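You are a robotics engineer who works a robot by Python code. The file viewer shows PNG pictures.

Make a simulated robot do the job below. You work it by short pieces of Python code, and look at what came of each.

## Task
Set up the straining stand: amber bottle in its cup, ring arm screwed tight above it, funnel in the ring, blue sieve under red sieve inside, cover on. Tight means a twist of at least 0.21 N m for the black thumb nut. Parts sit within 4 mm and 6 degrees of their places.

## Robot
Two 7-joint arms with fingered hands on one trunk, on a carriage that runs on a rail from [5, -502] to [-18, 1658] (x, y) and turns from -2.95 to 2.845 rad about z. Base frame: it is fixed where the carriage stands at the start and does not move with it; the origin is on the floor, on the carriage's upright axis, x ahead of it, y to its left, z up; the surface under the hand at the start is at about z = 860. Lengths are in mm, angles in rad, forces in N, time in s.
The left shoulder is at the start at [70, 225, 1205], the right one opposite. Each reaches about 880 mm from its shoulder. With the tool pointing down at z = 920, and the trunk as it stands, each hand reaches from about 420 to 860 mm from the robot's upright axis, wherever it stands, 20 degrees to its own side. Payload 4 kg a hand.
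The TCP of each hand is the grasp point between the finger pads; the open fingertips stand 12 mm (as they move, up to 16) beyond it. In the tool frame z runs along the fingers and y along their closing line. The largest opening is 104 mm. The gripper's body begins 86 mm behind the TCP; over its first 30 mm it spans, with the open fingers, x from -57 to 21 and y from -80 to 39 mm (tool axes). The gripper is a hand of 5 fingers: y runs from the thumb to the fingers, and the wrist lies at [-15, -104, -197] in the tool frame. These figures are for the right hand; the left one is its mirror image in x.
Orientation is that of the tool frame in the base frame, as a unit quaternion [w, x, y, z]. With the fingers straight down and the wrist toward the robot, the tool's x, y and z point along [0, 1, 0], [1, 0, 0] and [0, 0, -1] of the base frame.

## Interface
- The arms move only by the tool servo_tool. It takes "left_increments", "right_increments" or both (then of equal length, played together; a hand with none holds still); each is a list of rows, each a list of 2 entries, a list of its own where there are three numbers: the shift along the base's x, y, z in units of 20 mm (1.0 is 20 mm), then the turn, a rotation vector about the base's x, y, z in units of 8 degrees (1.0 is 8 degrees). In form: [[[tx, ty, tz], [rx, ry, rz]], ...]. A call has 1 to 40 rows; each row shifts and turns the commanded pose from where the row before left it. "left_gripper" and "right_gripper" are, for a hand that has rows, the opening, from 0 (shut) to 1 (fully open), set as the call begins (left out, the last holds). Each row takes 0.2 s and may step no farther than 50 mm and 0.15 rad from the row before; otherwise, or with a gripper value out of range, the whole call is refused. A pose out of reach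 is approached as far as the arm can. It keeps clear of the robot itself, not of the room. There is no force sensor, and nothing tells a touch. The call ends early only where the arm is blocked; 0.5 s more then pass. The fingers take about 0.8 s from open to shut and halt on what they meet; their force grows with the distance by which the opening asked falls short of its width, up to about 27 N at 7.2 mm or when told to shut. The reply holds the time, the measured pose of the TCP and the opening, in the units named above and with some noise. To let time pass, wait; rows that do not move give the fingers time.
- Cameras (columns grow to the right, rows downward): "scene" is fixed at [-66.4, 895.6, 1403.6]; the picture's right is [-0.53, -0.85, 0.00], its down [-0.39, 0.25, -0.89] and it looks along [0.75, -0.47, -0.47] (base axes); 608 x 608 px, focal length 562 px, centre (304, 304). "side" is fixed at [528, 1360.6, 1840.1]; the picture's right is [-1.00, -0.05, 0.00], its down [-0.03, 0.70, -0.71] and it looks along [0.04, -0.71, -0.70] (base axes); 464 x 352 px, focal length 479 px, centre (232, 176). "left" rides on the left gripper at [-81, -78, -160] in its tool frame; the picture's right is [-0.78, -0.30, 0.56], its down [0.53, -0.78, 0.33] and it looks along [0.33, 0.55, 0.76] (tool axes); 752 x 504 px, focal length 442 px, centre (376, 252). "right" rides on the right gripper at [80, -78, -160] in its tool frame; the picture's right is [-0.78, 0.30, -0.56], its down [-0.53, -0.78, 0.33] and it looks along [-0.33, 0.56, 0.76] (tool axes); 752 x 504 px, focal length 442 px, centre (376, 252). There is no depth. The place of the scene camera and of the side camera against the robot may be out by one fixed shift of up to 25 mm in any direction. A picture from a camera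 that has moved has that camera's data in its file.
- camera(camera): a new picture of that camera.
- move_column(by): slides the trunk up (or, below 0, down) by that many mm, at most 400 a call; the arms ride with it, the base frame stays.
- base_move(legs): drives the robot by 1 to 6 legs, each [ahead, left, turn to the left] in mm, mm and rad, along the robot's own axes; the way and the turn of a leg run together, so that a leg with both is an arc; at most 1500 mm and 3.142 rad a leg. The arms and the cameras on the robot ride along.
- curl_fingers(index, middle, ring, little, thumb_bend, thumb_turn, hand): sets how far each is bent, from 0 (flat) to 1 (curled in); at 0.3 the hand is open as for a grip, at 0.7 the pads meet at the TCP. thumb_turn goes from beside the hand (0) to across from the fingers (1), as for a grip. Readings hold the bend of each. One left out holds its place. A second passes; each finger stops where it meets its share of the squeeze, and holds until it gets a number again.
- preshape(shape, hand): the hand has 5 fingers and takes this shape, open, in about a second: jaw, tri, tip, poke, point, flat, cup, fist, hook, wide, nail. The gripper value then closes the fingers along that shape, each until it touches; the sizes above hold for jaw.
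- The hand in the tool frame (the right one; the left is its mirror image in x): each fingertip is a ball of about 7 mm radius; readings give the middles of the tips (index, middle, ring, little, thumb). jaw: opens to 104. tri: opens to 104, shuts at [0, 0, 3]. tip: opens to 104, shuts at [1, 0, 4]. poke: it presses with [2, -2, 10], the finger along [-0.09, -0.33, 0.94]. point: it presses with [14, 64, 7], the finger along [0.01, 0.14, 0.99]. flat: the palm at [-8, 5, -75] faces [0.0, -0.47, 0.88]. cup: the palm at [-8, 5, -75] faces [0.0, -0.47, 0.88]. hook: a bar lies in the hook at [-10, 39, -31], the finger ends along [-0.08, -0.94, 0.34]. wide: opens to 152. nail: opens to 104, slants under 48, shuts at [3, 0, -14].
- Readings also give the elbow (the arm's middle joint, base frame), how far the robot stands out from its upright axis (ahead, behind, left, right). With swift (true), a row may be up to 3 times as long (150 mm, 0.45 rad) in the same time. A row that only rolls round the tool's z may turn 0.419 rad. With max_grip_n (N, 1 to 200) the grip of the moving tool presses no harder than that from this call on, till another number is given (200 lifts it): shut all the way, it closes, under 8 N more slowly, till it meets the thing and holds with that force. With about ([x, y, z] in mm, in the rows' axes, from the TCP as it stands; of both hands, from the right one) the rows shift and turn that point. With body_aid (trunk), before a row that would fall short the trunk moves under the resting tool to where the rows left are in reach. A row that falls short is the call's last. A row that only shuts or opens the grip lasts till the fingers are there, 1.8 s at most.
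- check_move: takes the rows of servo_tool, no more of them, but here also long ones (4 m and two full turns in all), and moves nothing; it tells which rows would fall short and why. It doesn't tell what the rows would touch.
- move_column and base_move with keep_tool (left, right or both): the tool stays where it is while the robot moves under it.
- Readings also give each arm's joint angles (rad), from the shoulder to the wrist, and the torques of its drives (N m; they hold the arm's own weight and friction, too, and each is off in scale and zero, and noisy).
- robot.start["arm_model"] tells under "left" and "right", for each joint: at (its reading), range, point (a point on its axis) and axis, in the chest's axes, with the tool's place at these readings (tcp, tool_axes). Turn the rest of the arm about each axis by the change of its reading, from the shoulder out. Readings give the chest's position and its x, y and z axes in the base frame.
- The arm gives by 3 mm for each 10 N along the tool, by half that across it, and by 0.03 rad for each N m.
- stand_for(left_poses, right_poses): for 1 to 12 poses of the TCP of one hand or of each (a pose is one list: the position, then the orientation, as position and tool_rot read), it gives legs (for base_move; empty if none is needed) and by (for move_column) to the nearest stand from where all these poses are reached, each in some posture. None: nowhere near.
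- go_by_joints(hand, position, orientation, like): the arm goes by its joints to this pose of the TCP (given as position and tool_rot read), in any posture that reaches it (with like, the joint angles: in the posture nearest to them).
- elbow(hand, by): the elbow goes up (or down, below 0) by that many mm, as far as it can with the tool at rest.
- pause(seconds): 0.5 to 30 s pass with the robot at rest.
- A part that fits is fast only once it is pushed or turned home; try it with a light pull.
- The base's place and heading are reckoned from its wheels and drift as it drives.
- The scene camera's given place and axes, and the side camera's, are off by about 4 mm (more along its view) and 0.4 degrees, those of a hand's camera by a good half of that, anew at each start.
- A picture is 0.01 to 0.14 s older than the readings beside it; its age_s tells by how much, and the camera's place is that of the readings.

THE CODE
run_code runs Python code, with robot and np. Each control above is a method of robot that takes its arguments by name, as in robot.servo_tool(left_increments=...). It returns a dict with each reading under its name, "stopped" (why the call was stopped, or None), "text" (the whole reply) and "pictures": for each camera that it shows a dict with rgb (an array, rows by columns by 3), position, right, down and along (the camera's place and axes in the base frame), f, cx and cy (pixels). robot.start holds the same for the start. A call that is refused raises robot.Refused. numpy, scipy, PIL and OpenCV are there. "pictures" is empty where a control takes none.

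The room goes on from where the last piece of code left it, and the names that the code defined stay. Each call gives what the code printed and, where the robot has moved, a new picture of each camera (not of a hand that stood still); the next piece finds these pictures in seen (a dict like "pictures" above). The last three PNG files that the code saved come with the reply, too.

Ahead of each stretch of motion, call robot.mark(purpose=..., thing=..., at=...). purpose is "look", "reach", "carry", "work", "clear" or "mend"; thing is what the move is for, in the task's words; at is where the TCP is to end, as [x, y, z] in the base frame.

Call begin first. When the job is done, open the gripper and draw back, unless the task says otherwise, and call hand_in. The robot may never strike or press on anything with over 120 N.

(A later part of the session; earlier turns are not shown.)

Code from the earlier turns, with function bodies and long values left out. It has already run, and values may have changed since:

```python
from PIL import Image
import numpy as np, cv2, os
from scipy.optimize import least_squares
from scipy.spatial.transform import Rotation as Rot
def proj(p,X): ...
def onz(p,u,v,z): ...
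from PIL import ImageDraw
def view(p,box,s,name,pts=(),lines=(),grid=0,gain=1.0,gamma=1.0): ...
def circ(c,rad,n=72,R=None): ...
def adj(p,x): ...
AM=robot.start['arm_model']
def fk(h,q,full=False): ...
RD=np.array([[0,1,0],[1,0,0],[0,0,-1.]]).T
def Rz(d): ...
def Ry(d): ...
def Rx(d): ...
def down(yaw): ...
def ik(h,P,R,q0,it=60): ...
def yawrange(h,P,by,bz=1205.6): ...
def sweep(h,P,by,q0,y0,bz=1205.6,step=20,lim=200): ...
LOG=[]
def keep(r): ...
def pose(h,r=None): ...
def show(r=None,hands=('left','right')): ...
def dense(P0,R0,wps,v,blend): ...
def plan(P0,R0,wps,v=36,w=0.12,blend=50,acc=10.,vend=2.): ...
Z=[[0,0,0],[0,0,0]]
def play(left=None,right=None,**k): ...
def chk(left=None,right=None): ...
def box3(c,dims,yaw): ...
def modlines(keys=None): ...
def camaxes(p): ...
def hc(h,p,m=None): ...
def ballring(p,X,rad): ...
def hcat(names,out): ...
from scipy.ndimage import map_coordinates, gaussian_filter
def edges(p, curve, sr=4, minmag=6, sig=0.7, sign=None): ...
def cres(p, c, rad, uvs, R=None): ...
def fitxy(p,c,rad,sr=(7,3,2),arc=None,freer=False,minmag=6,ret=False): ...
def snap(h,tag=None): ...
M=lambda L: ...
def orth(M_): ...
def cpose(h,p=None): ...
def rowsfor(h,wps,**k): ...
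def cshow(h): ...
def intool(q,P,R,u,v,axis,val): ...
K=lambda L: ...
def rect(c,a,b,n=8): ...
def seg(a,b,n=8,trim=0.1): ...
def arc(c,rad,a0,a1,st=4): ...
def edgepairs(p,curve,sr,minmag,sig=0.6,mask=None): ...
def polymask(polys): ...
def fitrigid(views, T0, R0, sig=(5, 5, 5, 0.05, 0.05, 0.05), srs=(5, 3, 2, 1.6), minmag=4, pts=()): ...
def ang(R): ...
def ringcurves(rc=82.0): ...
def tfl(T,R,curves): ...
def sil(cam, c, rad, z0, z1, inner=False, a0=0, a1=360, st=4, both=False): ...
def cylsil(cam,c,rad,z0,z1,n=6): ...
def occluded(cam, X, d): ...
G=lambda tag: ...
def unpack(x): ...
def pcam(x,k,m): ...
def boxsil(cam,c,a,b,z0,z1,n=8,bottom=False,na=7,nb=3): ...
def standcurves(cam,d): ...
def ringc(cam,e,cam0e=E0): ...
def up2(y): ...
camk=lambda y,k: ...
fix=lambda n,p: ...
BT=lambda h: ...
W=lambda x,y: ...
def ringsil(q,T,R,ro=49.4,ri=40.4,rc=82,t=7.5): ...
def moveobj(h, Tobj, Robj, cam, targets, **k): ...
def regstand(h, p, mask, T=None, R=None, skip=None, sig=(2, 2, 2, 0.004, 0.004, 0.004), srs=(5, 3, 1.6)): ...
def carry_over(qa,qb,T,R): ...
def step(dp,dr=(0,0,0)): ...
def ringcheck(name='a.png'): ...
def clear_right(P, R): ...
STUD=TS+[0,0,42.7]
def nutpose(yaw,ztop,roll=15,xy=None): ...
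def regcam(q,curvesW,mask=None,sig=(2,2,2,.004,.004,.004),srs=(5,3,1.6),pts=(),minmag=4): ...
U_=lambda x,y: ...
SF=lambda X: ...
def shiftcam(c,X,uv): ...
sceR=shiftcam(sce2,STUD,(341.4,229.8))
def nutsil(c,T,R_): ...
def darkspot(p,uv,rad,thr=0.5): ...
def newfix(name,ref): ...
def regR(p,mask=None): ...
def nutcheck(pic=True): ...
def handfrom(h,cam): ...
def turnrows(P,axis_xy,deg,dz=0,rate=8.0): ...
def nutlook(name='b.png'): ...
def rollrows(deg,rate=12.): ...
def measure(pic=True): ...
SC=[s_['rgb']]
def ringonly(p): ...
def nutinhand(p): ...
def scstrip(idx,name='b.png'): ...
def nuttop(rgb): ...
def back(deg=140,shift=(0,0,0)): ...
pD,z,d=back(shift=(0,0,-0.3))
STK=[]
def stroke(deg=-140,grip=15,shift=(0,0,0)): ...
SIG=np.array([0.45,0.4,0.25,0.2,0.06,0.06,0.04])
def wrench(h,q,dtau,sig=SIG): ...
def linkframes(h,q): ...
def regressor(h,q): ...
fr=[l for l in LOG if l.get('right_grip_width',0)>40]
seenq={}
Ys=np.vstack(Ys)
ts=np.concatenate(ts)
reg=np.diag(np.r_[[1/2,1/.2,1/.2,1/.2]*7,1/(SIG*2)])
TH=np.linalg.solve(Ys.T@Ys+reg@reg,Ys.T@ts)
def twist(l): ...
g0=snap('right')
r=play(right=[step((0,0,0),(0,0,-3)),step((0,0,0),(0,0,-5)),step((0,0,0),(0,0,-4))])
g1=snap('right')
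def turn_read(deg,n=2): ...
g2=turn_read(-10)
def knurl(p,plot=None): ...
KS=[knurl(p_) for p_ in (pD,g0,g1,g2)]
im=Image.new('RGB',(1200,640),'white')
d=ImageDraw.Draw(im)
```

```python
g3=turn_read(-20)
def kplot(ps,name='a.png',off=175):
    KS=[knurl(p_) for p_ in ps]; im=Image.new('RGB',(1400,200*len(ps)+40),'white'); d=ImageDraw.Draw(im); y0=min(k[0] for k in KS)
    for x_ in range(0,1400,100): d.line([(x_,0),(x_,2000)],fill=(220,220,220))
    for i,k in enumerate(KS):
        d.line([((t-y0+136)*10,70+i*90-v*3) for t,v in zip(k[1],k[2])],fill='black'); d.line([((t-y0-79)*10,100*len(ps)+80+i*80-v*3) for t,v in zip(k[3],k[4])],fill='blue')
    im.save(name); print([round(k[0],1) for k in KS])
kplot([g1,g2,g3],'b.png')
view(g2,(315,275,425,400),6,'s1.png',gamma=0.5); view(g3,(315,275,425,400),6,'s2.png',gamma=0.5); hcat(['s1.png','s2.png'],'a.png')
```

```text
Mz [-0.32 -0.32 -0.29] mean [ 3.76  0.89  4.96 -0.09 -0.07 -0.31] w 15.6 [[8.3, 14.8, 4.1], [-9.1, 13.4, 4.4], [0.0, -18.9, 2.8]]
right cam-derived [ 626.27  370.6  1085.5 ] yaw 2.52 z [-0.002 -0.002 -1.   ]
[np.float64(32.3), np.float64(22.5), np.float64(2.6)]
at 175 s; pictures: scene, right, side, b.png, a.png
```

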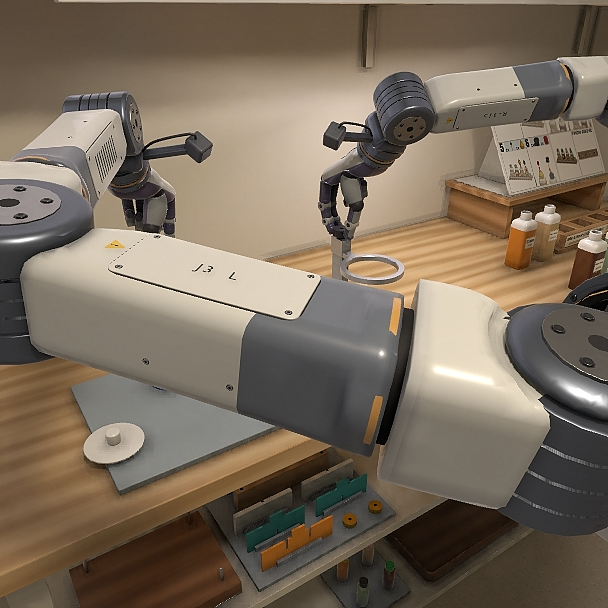

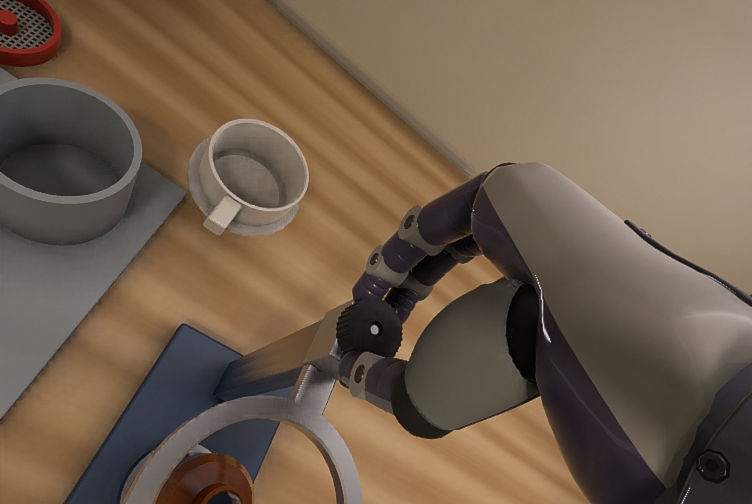

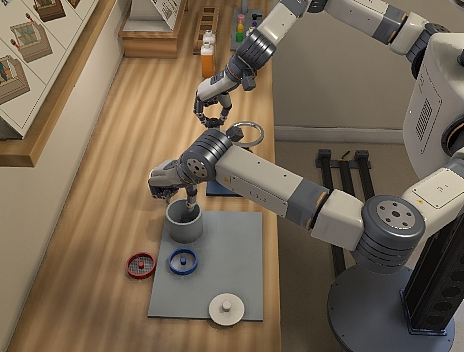

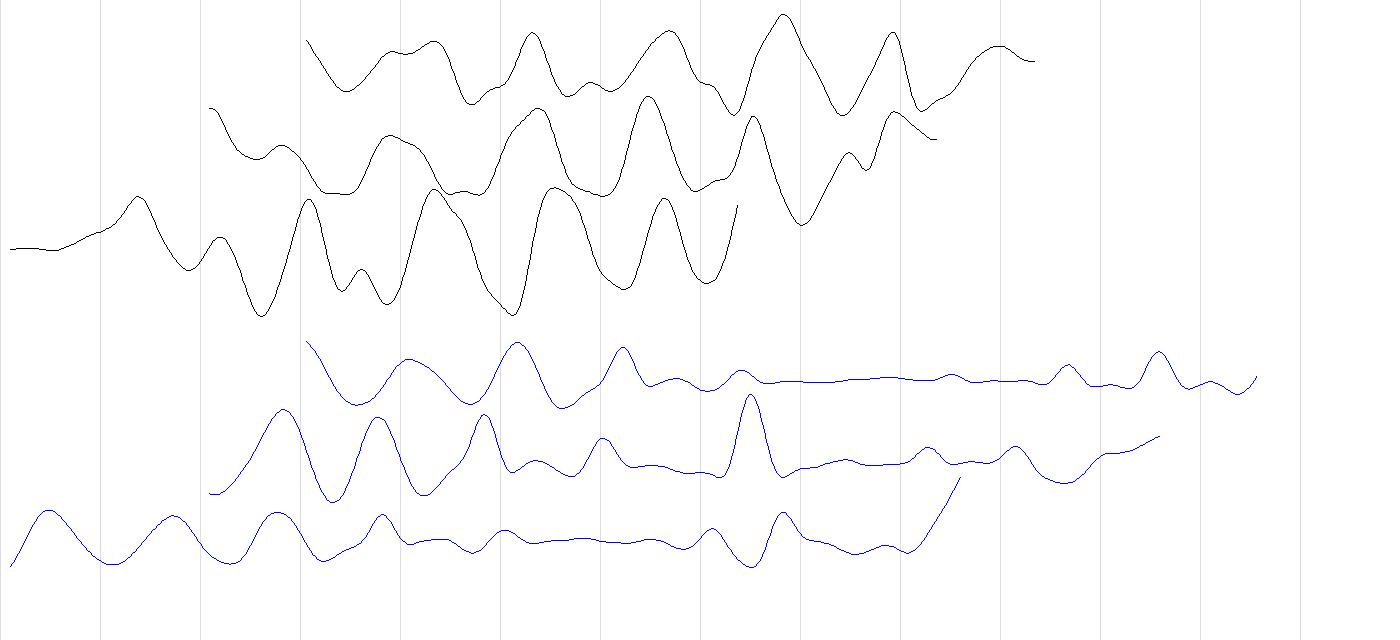

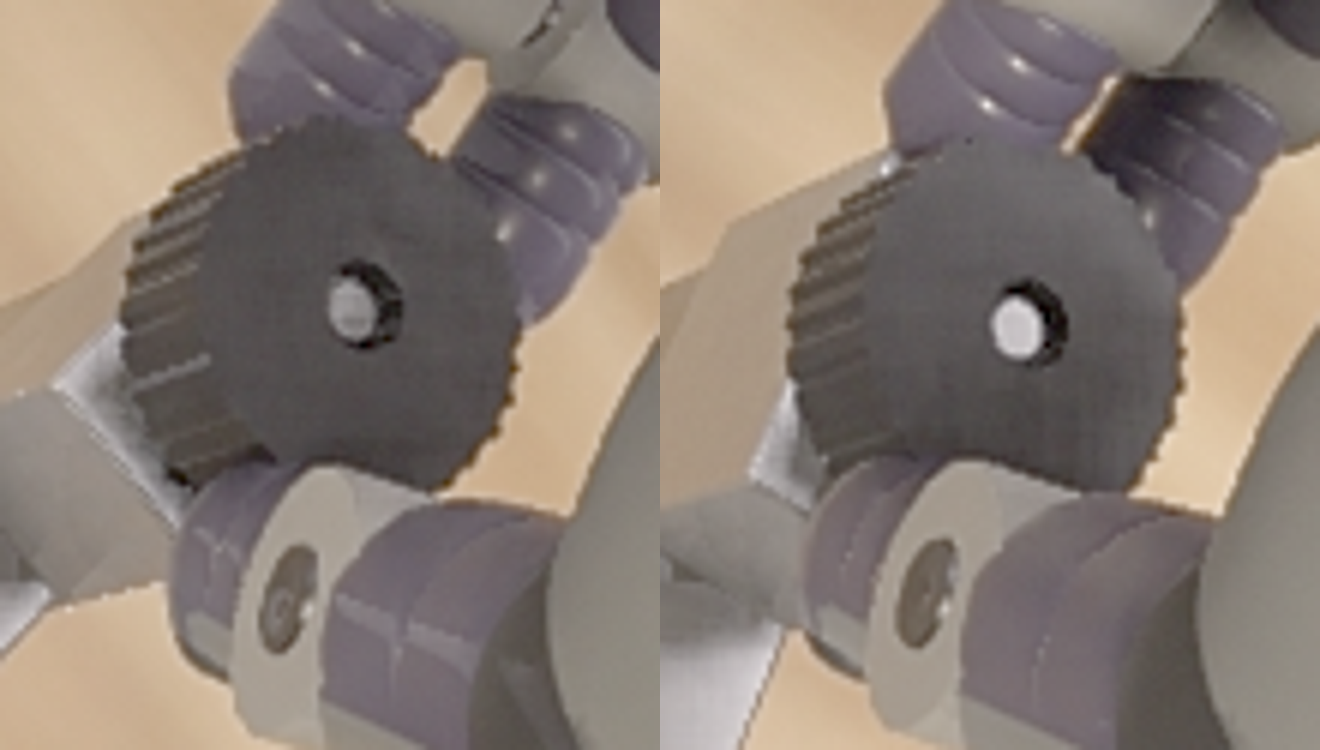

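```python
g4=turn_read(-14); loaded=[l for l in LOG[-3:]]
kplot([g2,g3,g4],'b.png')
view(g3,(315,275,425,400),6,'s1.png',gamma=0.5); view(g4,(315,275,425,400),6,'s2.png',gamma=0.5); hcat(['s1.png','s2.png'],'a.png')
```

```text
Mz [-0.14 -0.25 -0.23] mean [ 1.52  1.09  3.24  0.   -0.05 -0.21] w 14.6 [[11.1, 14.0, 4.3], [-10.9, 14.1, 4.2], [-2.1, -18.3, 2.7]]
right cam-derived [ 623.42  370.11 1086.57] yaw -11.34 z [ 0.001 -0.    -1.   ]
[np.float64(22.5), np.float64(2.6), np.float64(-11.3)]
at 177 s; pictures: scene, right, side, b.png, a.png
```

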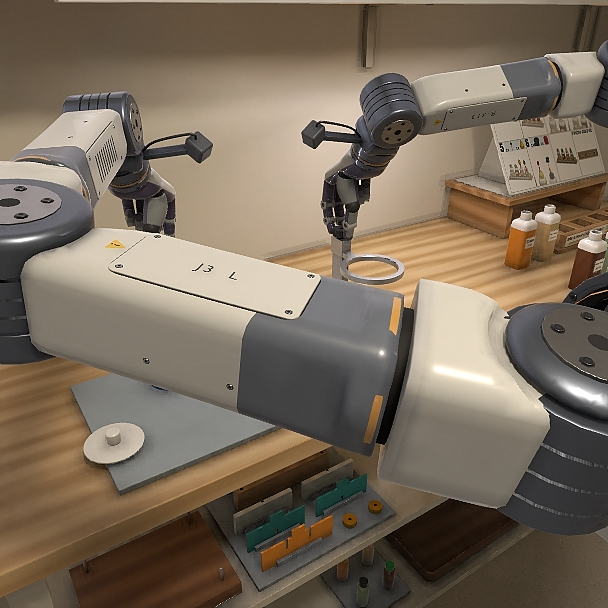

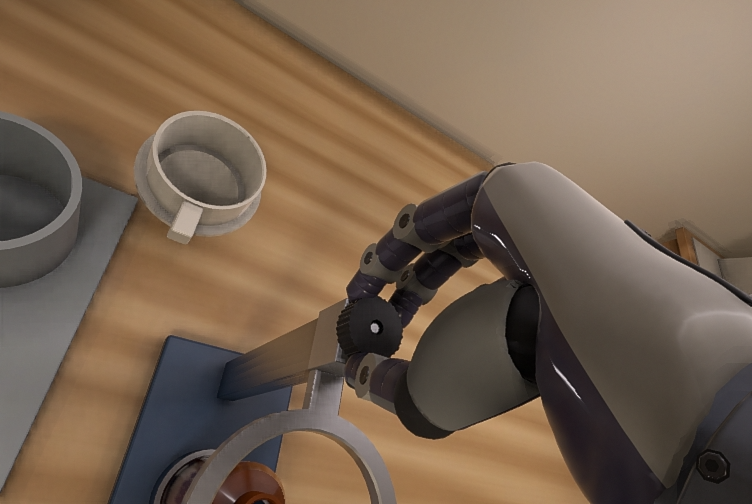

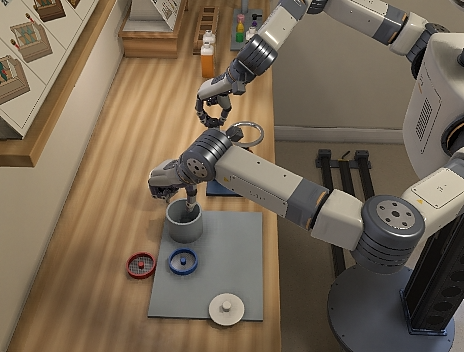

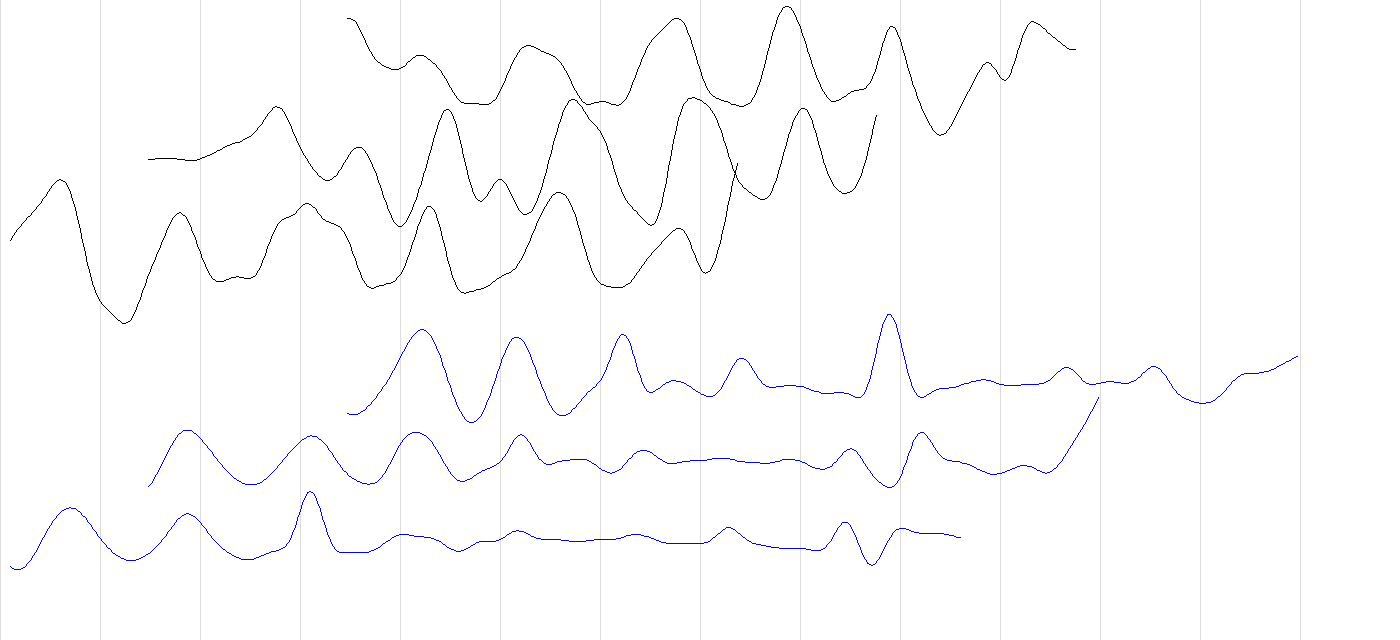

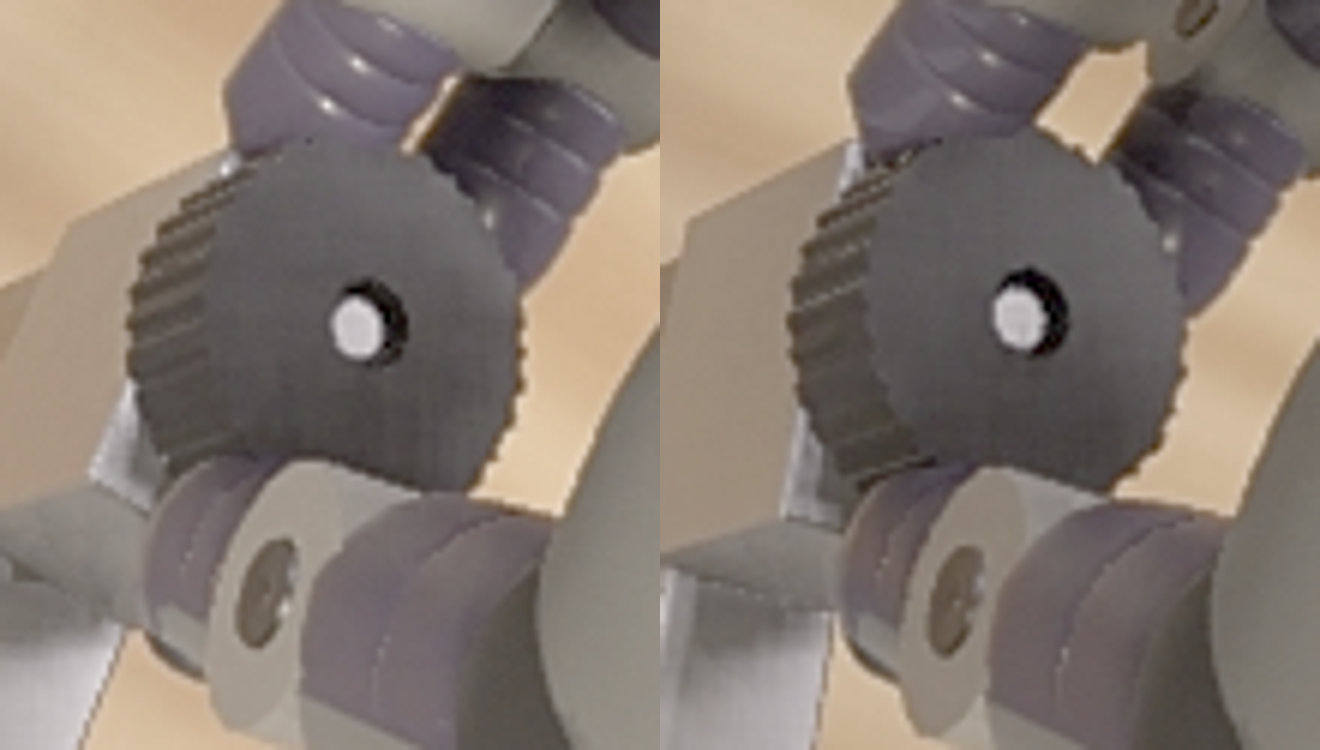

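```python
r=play(right=[Z],right_gripper=0.41); un=[LOG[-1]]
for i in range(2): r=keep(robot.pause(seconds=0.5)); un.append(LOG[-1])
print([twist(l).round(2) for l in un])
dt=np.mean([l['right_joint torques'] for l in loaded],0)-np.mean([l['right_joint torques'] for l in un],0); print(dt,wrench('right',un[0]['right_joint angles'],dt)[0].round(2))
g5=snap('right'); s_=newfix('scene',sceR); SC.append(s_['rgb']); print(nuttop(SC[-1]))
kplot([g3,g4,g5],'b.png')
view(g5,(300,275,425,400),8,'a.png',gamma=0.5)
view(adj(fix('side',snap('side')),np.zeros(6)),(195,100,275,160),14,'c.png')
```

```text
[array([ 0.09,  0.39, -0.95, -0.01, -0.15, -0.1 ]), array([-0.2 , -0.  ,  0.07, -0.01, -0.09, -0.01]), array([-0.16,  0.36,  0.01, -0.04, -0.1 , -0.02])]
[ 2.433  0.163  1.267 -1.107 -0.467 -0.26   0.22 ] [ 1.6   0.87  3.55  0.02  0.07 -0.16]
(np.float64(224.971), np.float64(230.557))
[np.float64(2.6), np.float64(-11.3), np.float64(-11.7)]
at 180 s; pictures: scene, right, side, b.png, a.png, c.png
```

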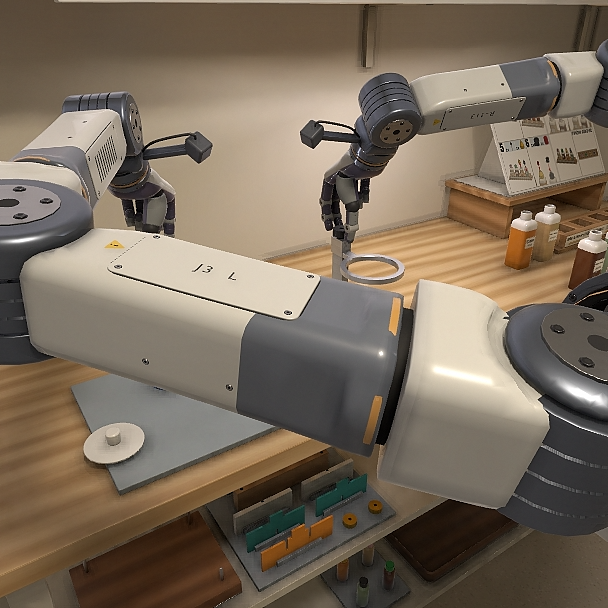

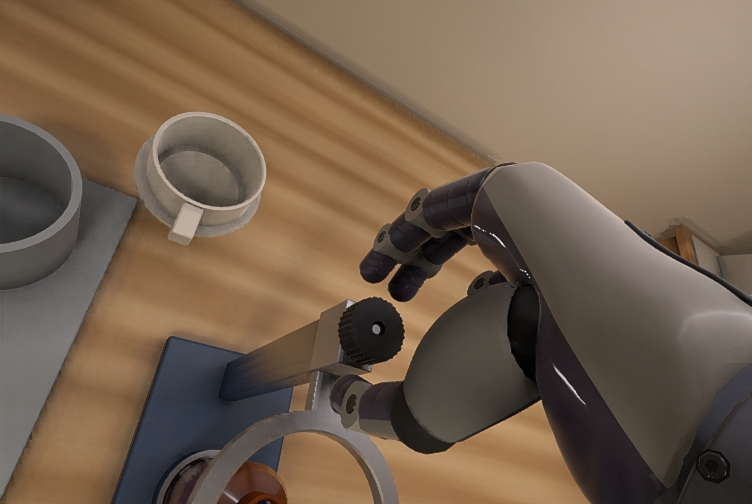

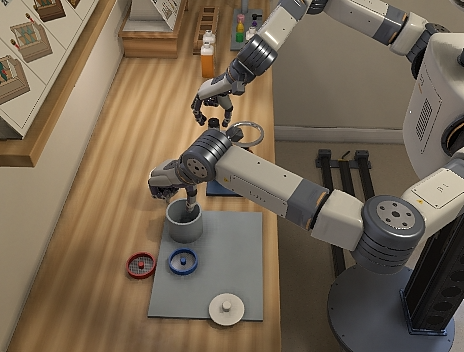

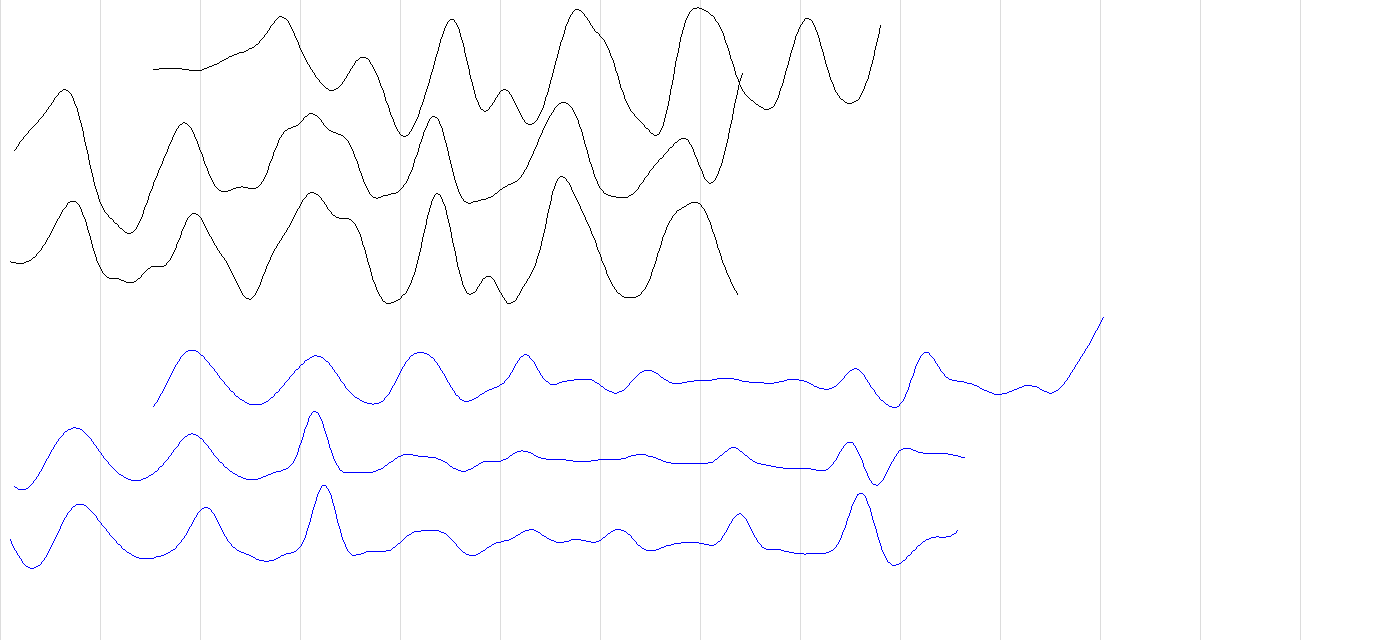

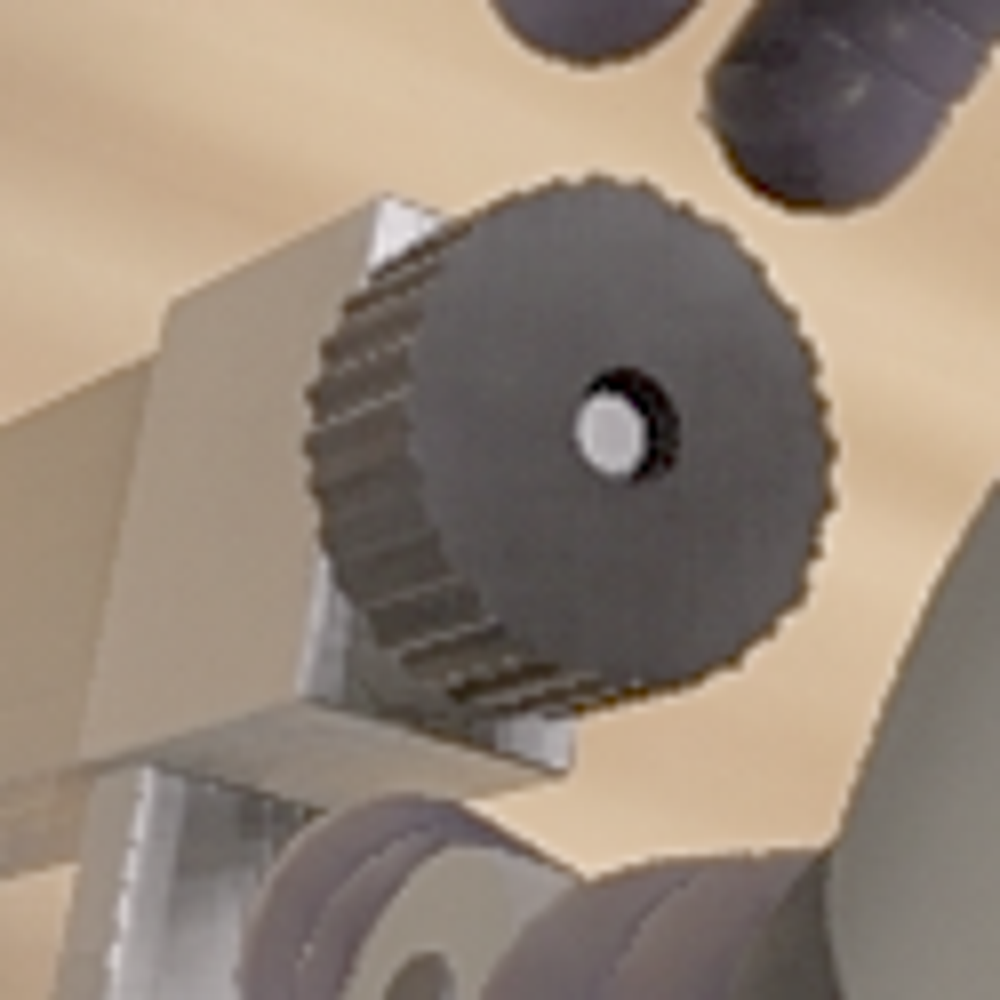

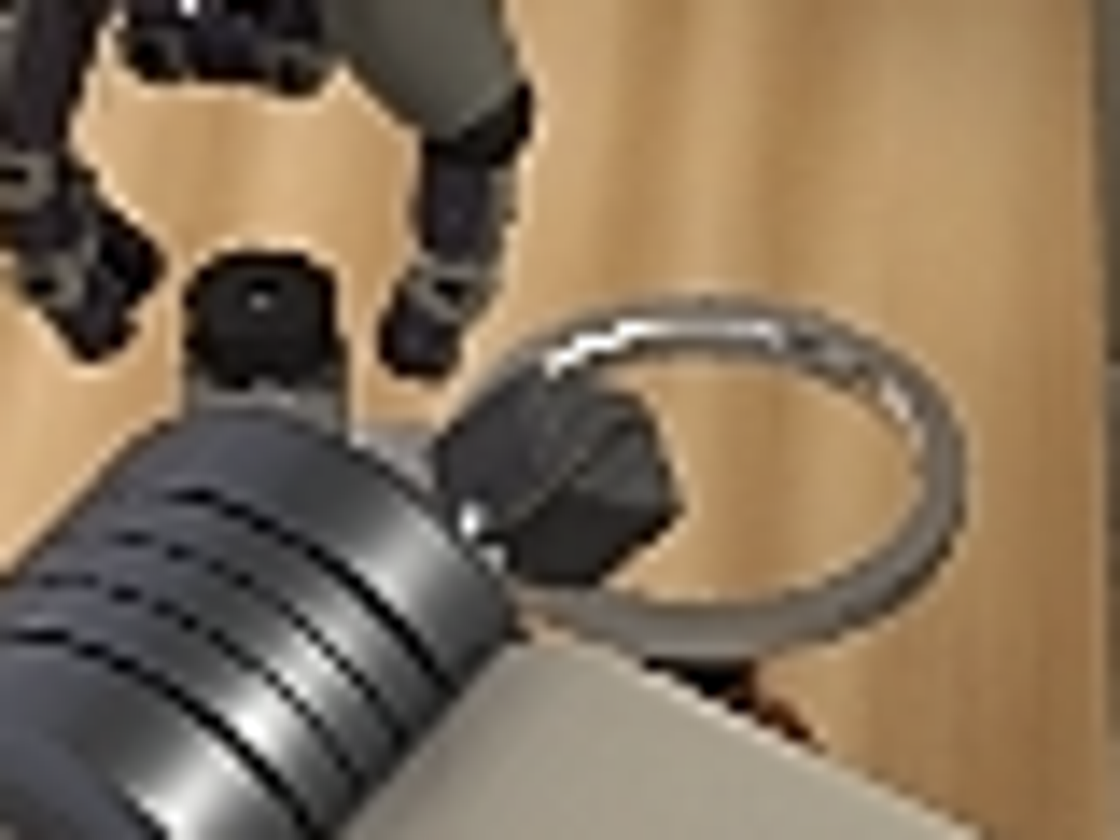

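```python
robot.mark(purpose='work',thing='black thumb nut',at=(STUD+[0,0,0.5]).tolist())
r=play(right=[Z],right_gripper=0.0,max_grip_n=200); print('gripped',twist(r).round(2),r['right_grip_width']); GS=[snap('right')]
for k in range(4):
    r=play(right=[step((0,0,0),(0,0,-6))]*2); w1=twist(r); r=keep(robot.pause(seconds=0.5)); w2=twist(r); GS.append(snap('right'))
    print(k,w1.round(2),w2.round(2),r['right_grip_width'],np.array(r['right_fingertips'])[[0,1,4]].tolist())
kplot(GS,'b.png')
for k in (0,2,4): view(GS[k],(320,275,420,400),4.6,'s%d.png'%k,gamma=0.5)
hcat(['s0.png','s2.png','s4.png'],'a.png')
```

```text
gripped [ 1.29 -0.74  0.35 -0.12 -0.24 -0.09] 21.5
0 [ 2.68 -2.13  0.09 -0.08  0.06 -0.2 ] [ 2.11 -1.76  0.74 -0.04 -0.09 -0.05] 16.9 [[9.4, 16.4, 2.6], [-8.9, 16.9, 2.9], [-2.6, -18.6, 3.2]]
1 [ 0.01 -4.08 -0.24 -0.09  0.03 -0.23] [ 0.39 -3.35  0.41  0.01 -0.05 -0.16] 16.1 [[10.6, 13.1, 2.4], [-8.9, 16.9, 2.9], [-4.3, -17.0, 1.8]]
2 [ 0.81 -1.61  0.02 -0.05 -0.09 -0.46] [ 0.36 -2.75  0.59  0.03 -0.06 -0.36] 16.2 [[9.4, 14.7, 2.9], [-8.9, 16.9, 2.9], [-3.6, -16.4, 2.3]]
3 [ 0.45 -2.96 -0.5  -0.04  0.01 -0.56] [ 0.29 -2.78 -0.17 -0.07 -0.01 -0.48] 16.5 [[9.0, 13.0, 2.9], [-8.9, 16.9, 2.9], [-3.7, -17.7, 2.2]]
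[np.float64(-11.6), np.float64(-23.7), np.float64(-35.4), np.float64(-47.0), np.float64(-58.8)]
at 187 s; pictures: scene, right, side, b.png, a.png
```

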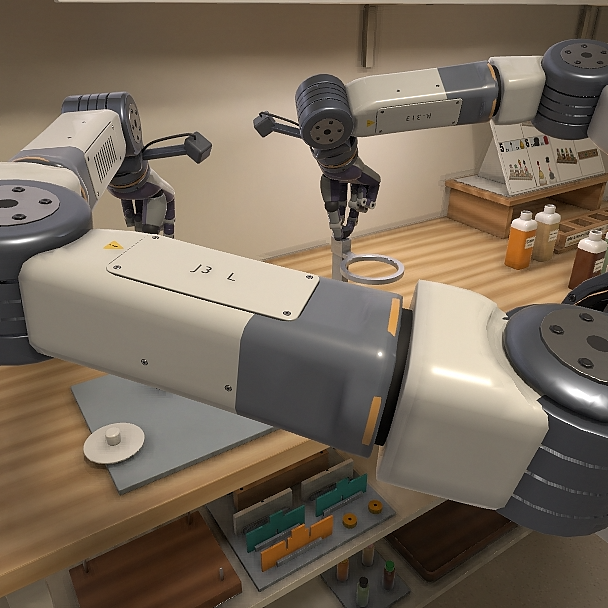

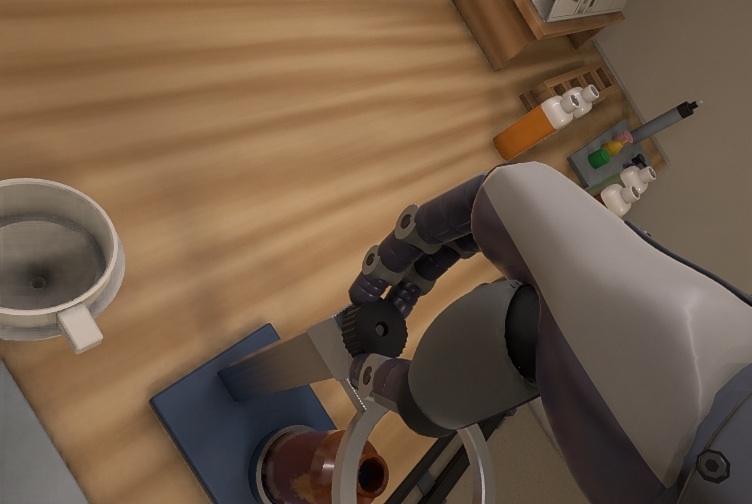

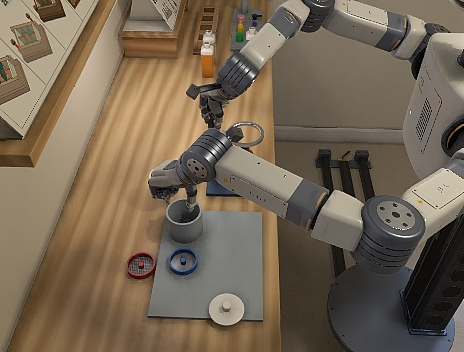

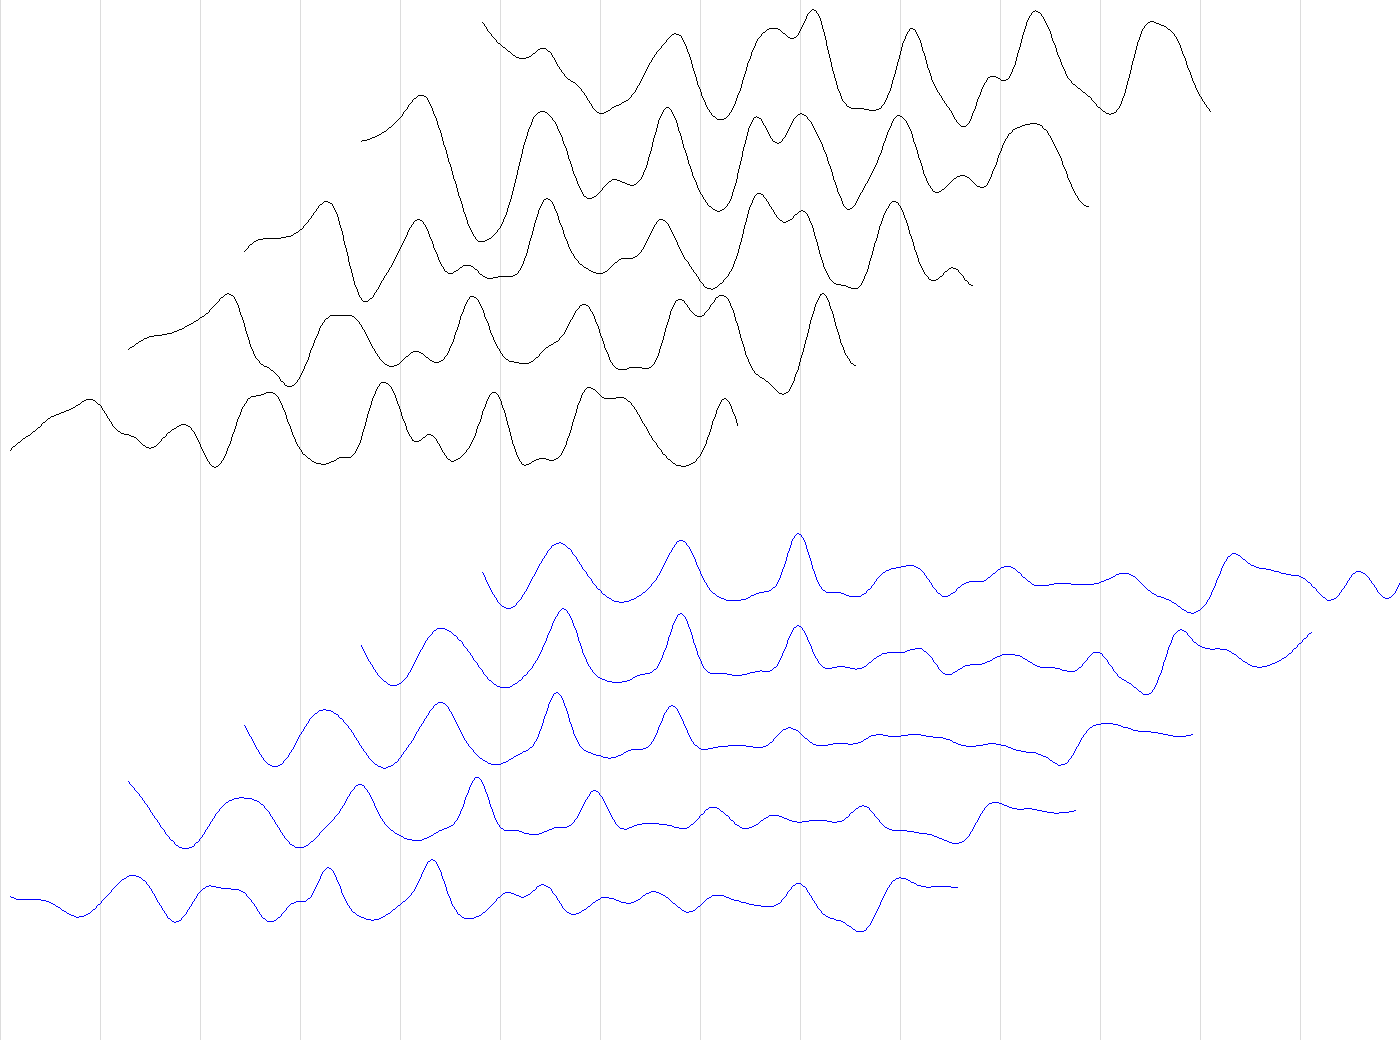

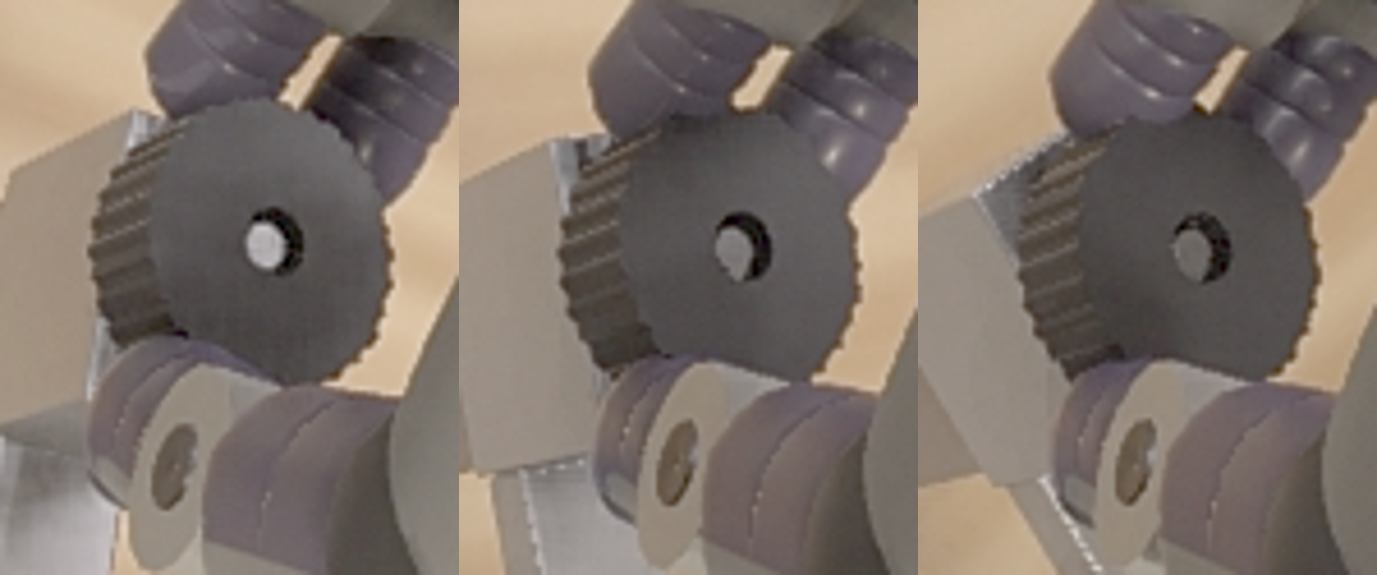

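```python
robot.mark(purpose='clear',thing='black thumb nut',at=[520,200,1160])
r=play(right=[Z],right_gripper=0.46); print('released',twist(r).round(2))
Pr,Rr=cpose('right'); Pl,Rl=cpose('left')
pw=hc('left',snap('left')); print(fitxy(pw,(753.3,448.5,963.8),39.4,sr=(3,2),freer=True))
rrows=plan(Pr,Rr,[dict(p=Pr+[0,0,60],R=Rr,v=16,b=25),dict(p=[570,280,1160],R=down(-8),b=50),dict(p=[520,200,1160],R=down(30))])
FC=np.array([753.3,448.8])
lrows=[Z]*7+plan(Pl,Rl,[dict(p=[*(FC+[-4,12]),1060],R=down(-45),b=45),dict(p=[*FC,990],R=down(-45),v=16)],v=32)
c=chk(left=lrows,right=rrows)
if 'short' not in c['text']:
    robot.mark(purpose='reach',thing='funnel',at=[*FC,953.5])
    r=play(left=lrows,right=rrows,left_gripper=1.0); show(r); cshow('left'); print(r['left_fingertips'])
    p=snap('left','prefunnel'); q=hc('left',p); P,R=cpose('left',p)
    view(q,(250,180,620,504),3.6,'a.png',lines=modlines(['funnel']),pts=P+np.array(r['left_fingertips'])@R.T,gamma=0.9)
```

```text
released [ 0.2   0.77  0.3  -0.06 -0.01 -0.01]
(array([753.85, 450.64,  38.83]), 72, np.float64(0.1))
20 rows: every row is in reach
left fingertips at the last pose, as now bent (base frame): [[775.0, 425.0, 987.0], [756.0, 455.0, 1038.0], [766.0, 469.0, 1046.0], [772.0, 478.0, 1052.0], [730.0, 469.0, 988.0]]
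right fingertips at the last pose, as now bent (base frame): [[543.0, 224.0, 1155.0], [552.0, 208.0, 1155.0], [528.0, 176.0, 1215.0], [532.0, 165.0, 1222.0], [493.0, 185.0, 1156.0]]
t 193.1 stopped None
left [752.5 447.6 991.3] yaw -44.82 zaxis [-0.004  0.    -1.   ] w 98.5 tip q [1.557, 0.175, -1.6, 0.691, 1.794, -0.927, -0.344] tau [21.62, 0.14, 4.62, -0.21, 0.16, 0.93, 0.05]
right [ 521.5  199.9 1159.2] yaw 30.00 zaxis [ 0.005 -0.003 -1.   ] w 48.5 tri q [2.002, 1.051, -1.623, 1.958, -1.518, 1.192, -2.702] tau [12.56, -4.99, 7.39, -2.1, -0.13, -0.65, 0.24]
left cam-derived [754.48 446.35 991.14] yaw -44.88 z [-0.004 -0.    -1.   ]
[[-0.2, 57.4, 1.2], [7.5, -3.8, -46.1], [24.6, -7.4, -54.9], [34.9, -8.5, -61.2], [0.9, -59.3, 0.9]]
at 193 s; pictures: scene, right, left, side, a.png
```

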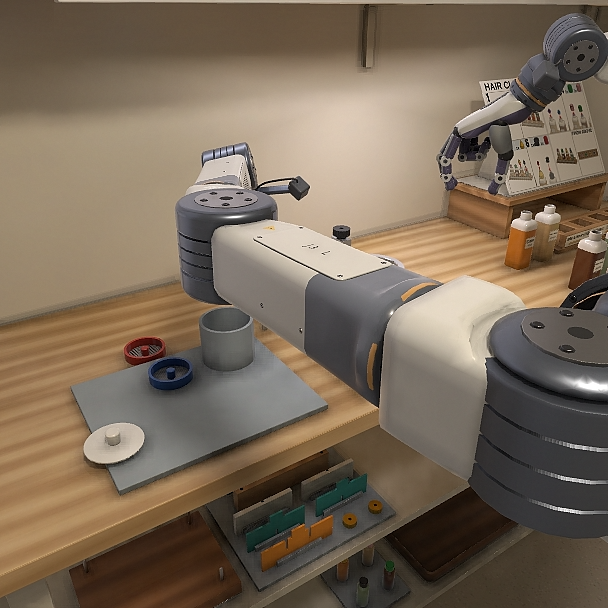

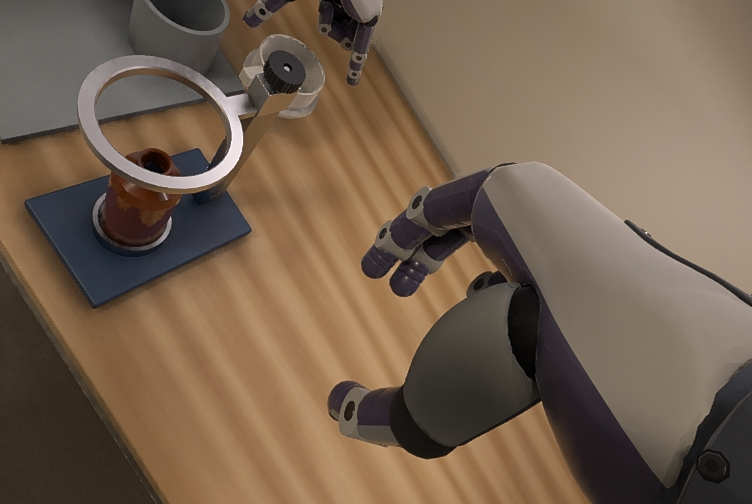

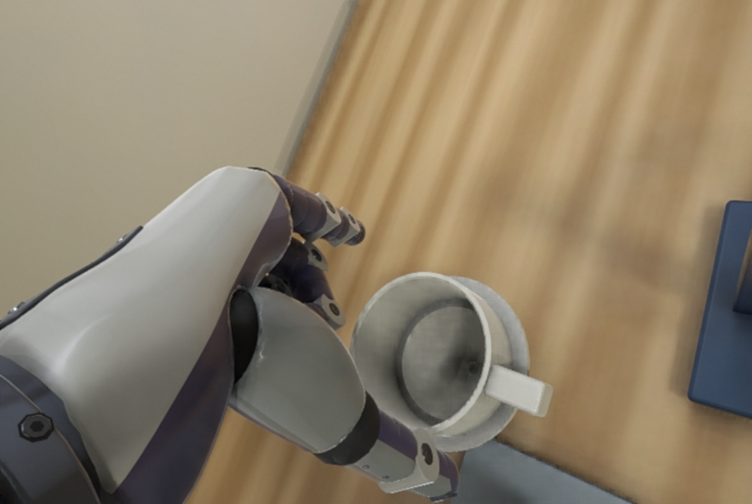

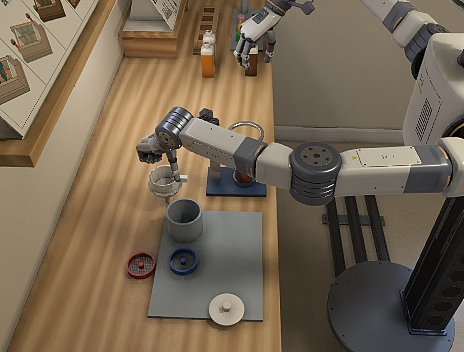

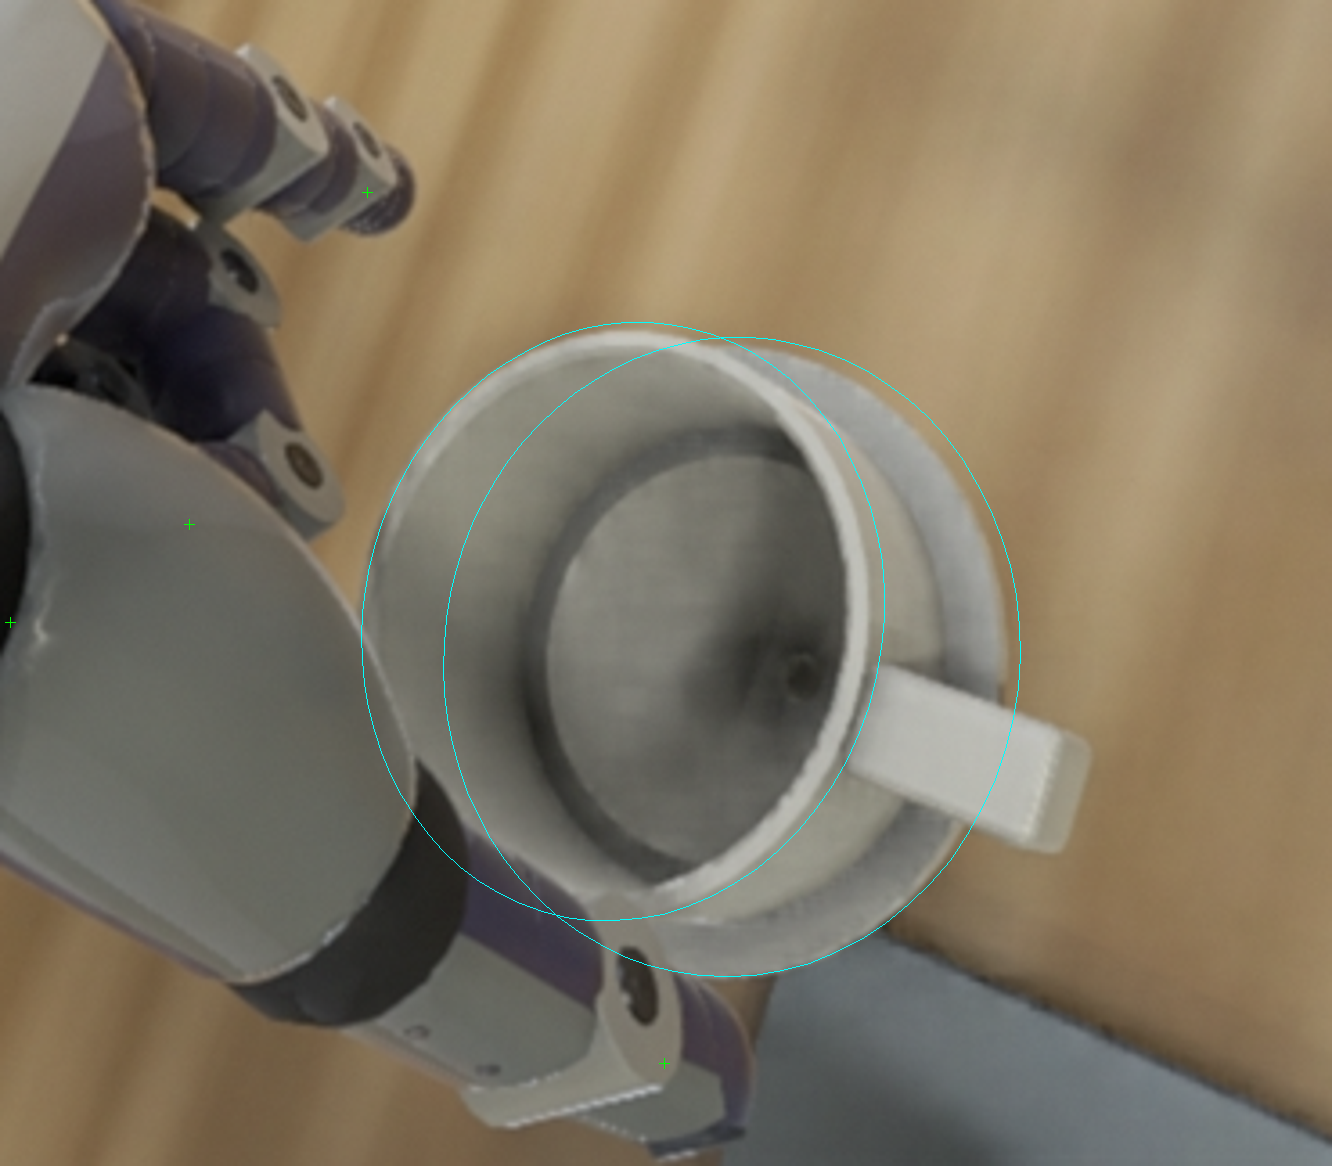

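```python
mkF=polymask([[(0,300),(200,160),(290,170),(366,230),(345,330),(368,390),(425,428),(465,470),(465,504),(0,504)],[(484,362),(556,380),(548,420),(482,398)]])
RIM=[arc((0,0,0),38.6,0,360,5),arc((0,0,0),36.3,0,360,5)]
xo=fitxy(q,(753.8,450,963.8),38.6,sr=(4,2,1.5),arc=(-100,80),freer=True); xi=fitxy(q,(753.8,450,963.8),36.3,sr=(3,2,1.5),arc=(140,260),freer=True); print(xo,xi)
Tf,Rf,info=fitrigid([(q,RIM,mkF)],(753.8,450,963.8),np.eye(3),sig=(3,3,1,.002,.002,1e-4),srs=(3,2,1.3)); print(Tf,ang(Rf),info,'rel TCP',Tf-P)
def fitzr(views,z0,r0,a0,a1,srs=(5,3,1.6),fixr=False):
    x=np.array([z0,r0],float)
    for sr in srs:
        dat=[]
        for q_,c,mask,(b0,b1) in views:
            cv=arc((c[0],c[1],c[2]+x[0]),x[1],b0,b1,4); E=np.array([e[1] for e in edgepairs(q_,cv,sr,2.5,mask=mask)]); 
            if len(E): dat.append((q_,c,E))
        s=least_squares(lambda y:np.concatenate([cres(q_,np.array(c)+[0,0,y[0]],y[1],E) for q_,c,E in dat]+[[(y[1]-r0)*(30 if fixr else .05)]]),x,loss='soft_l1',f_scale=.4); x=s.x
    return x.round(2),np.median(abs(s.fun)).round(2),len(s.fun)
print('flange top',fitzr([(q,Tf,mkF,(110,270))],-31.3,45.5,0,0))
print('ledge inner',fitzr([(q,Tf,mkF,(-70,110))],-42,32,0,0))
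print('ledge outer',fitzr([(q,Tf,mkF,(-70,110))],-42,36.3,0,0,fixr=True))
view(q,(335,255,565,460),6,'a.png',lines=tfl(Tf,Rf,RIM)+[circ(Tf+[0,0,-42],32),circ(Tf+[0,0,-42],36.3)],gamma=1)
qa=hc('right',G('atnut')); qb=hc('right',G('prenut'))
view(qa,(0,0,300,150),4.5,'b.png',lines=[circ((753.5,449,z_),r_) for z_,r_ in[(932.5,45.5),(928.5,45.5),(920,38.6),(859.5,6)]],gamma=0.7)
view(qb,(0,0,300,200),4.5,'c.png',lines=[circ((753.5,449,z_),r_) for z_,r_ in[(963.8,38.6),(932.5,45.5),(928.5,45.5),(921.8,32),(859.5,6)]],gamma=0.7)
```

```text
(array([754.91, 449.06,  38.3 ]), 28, np.float64(0.16)) (array([755.1 , 449.62,  36.79]), 24, np.float64(0.2))
[753.952 449.465 964.905] [-0.01 -0.    0.  ] {'n': 96, 'med': np.float64(0.16), 'sd': array([0.14 , 0.059, 0.271, 0.002, 0.002, 0.   ])} rel TCP [ -0.531   3.11  -26.233]
flange top (array([-32.98,  45.73]), np.float64(0.25), 34)
ledge inner (array([-41.99,  30.97]), np.float64(0.17), 46)
ledge outer (array([-42.14,  36.3 ]), np.float64(0.33), 45)
at 193 s; pictures: a.png, b.png, c.png
```

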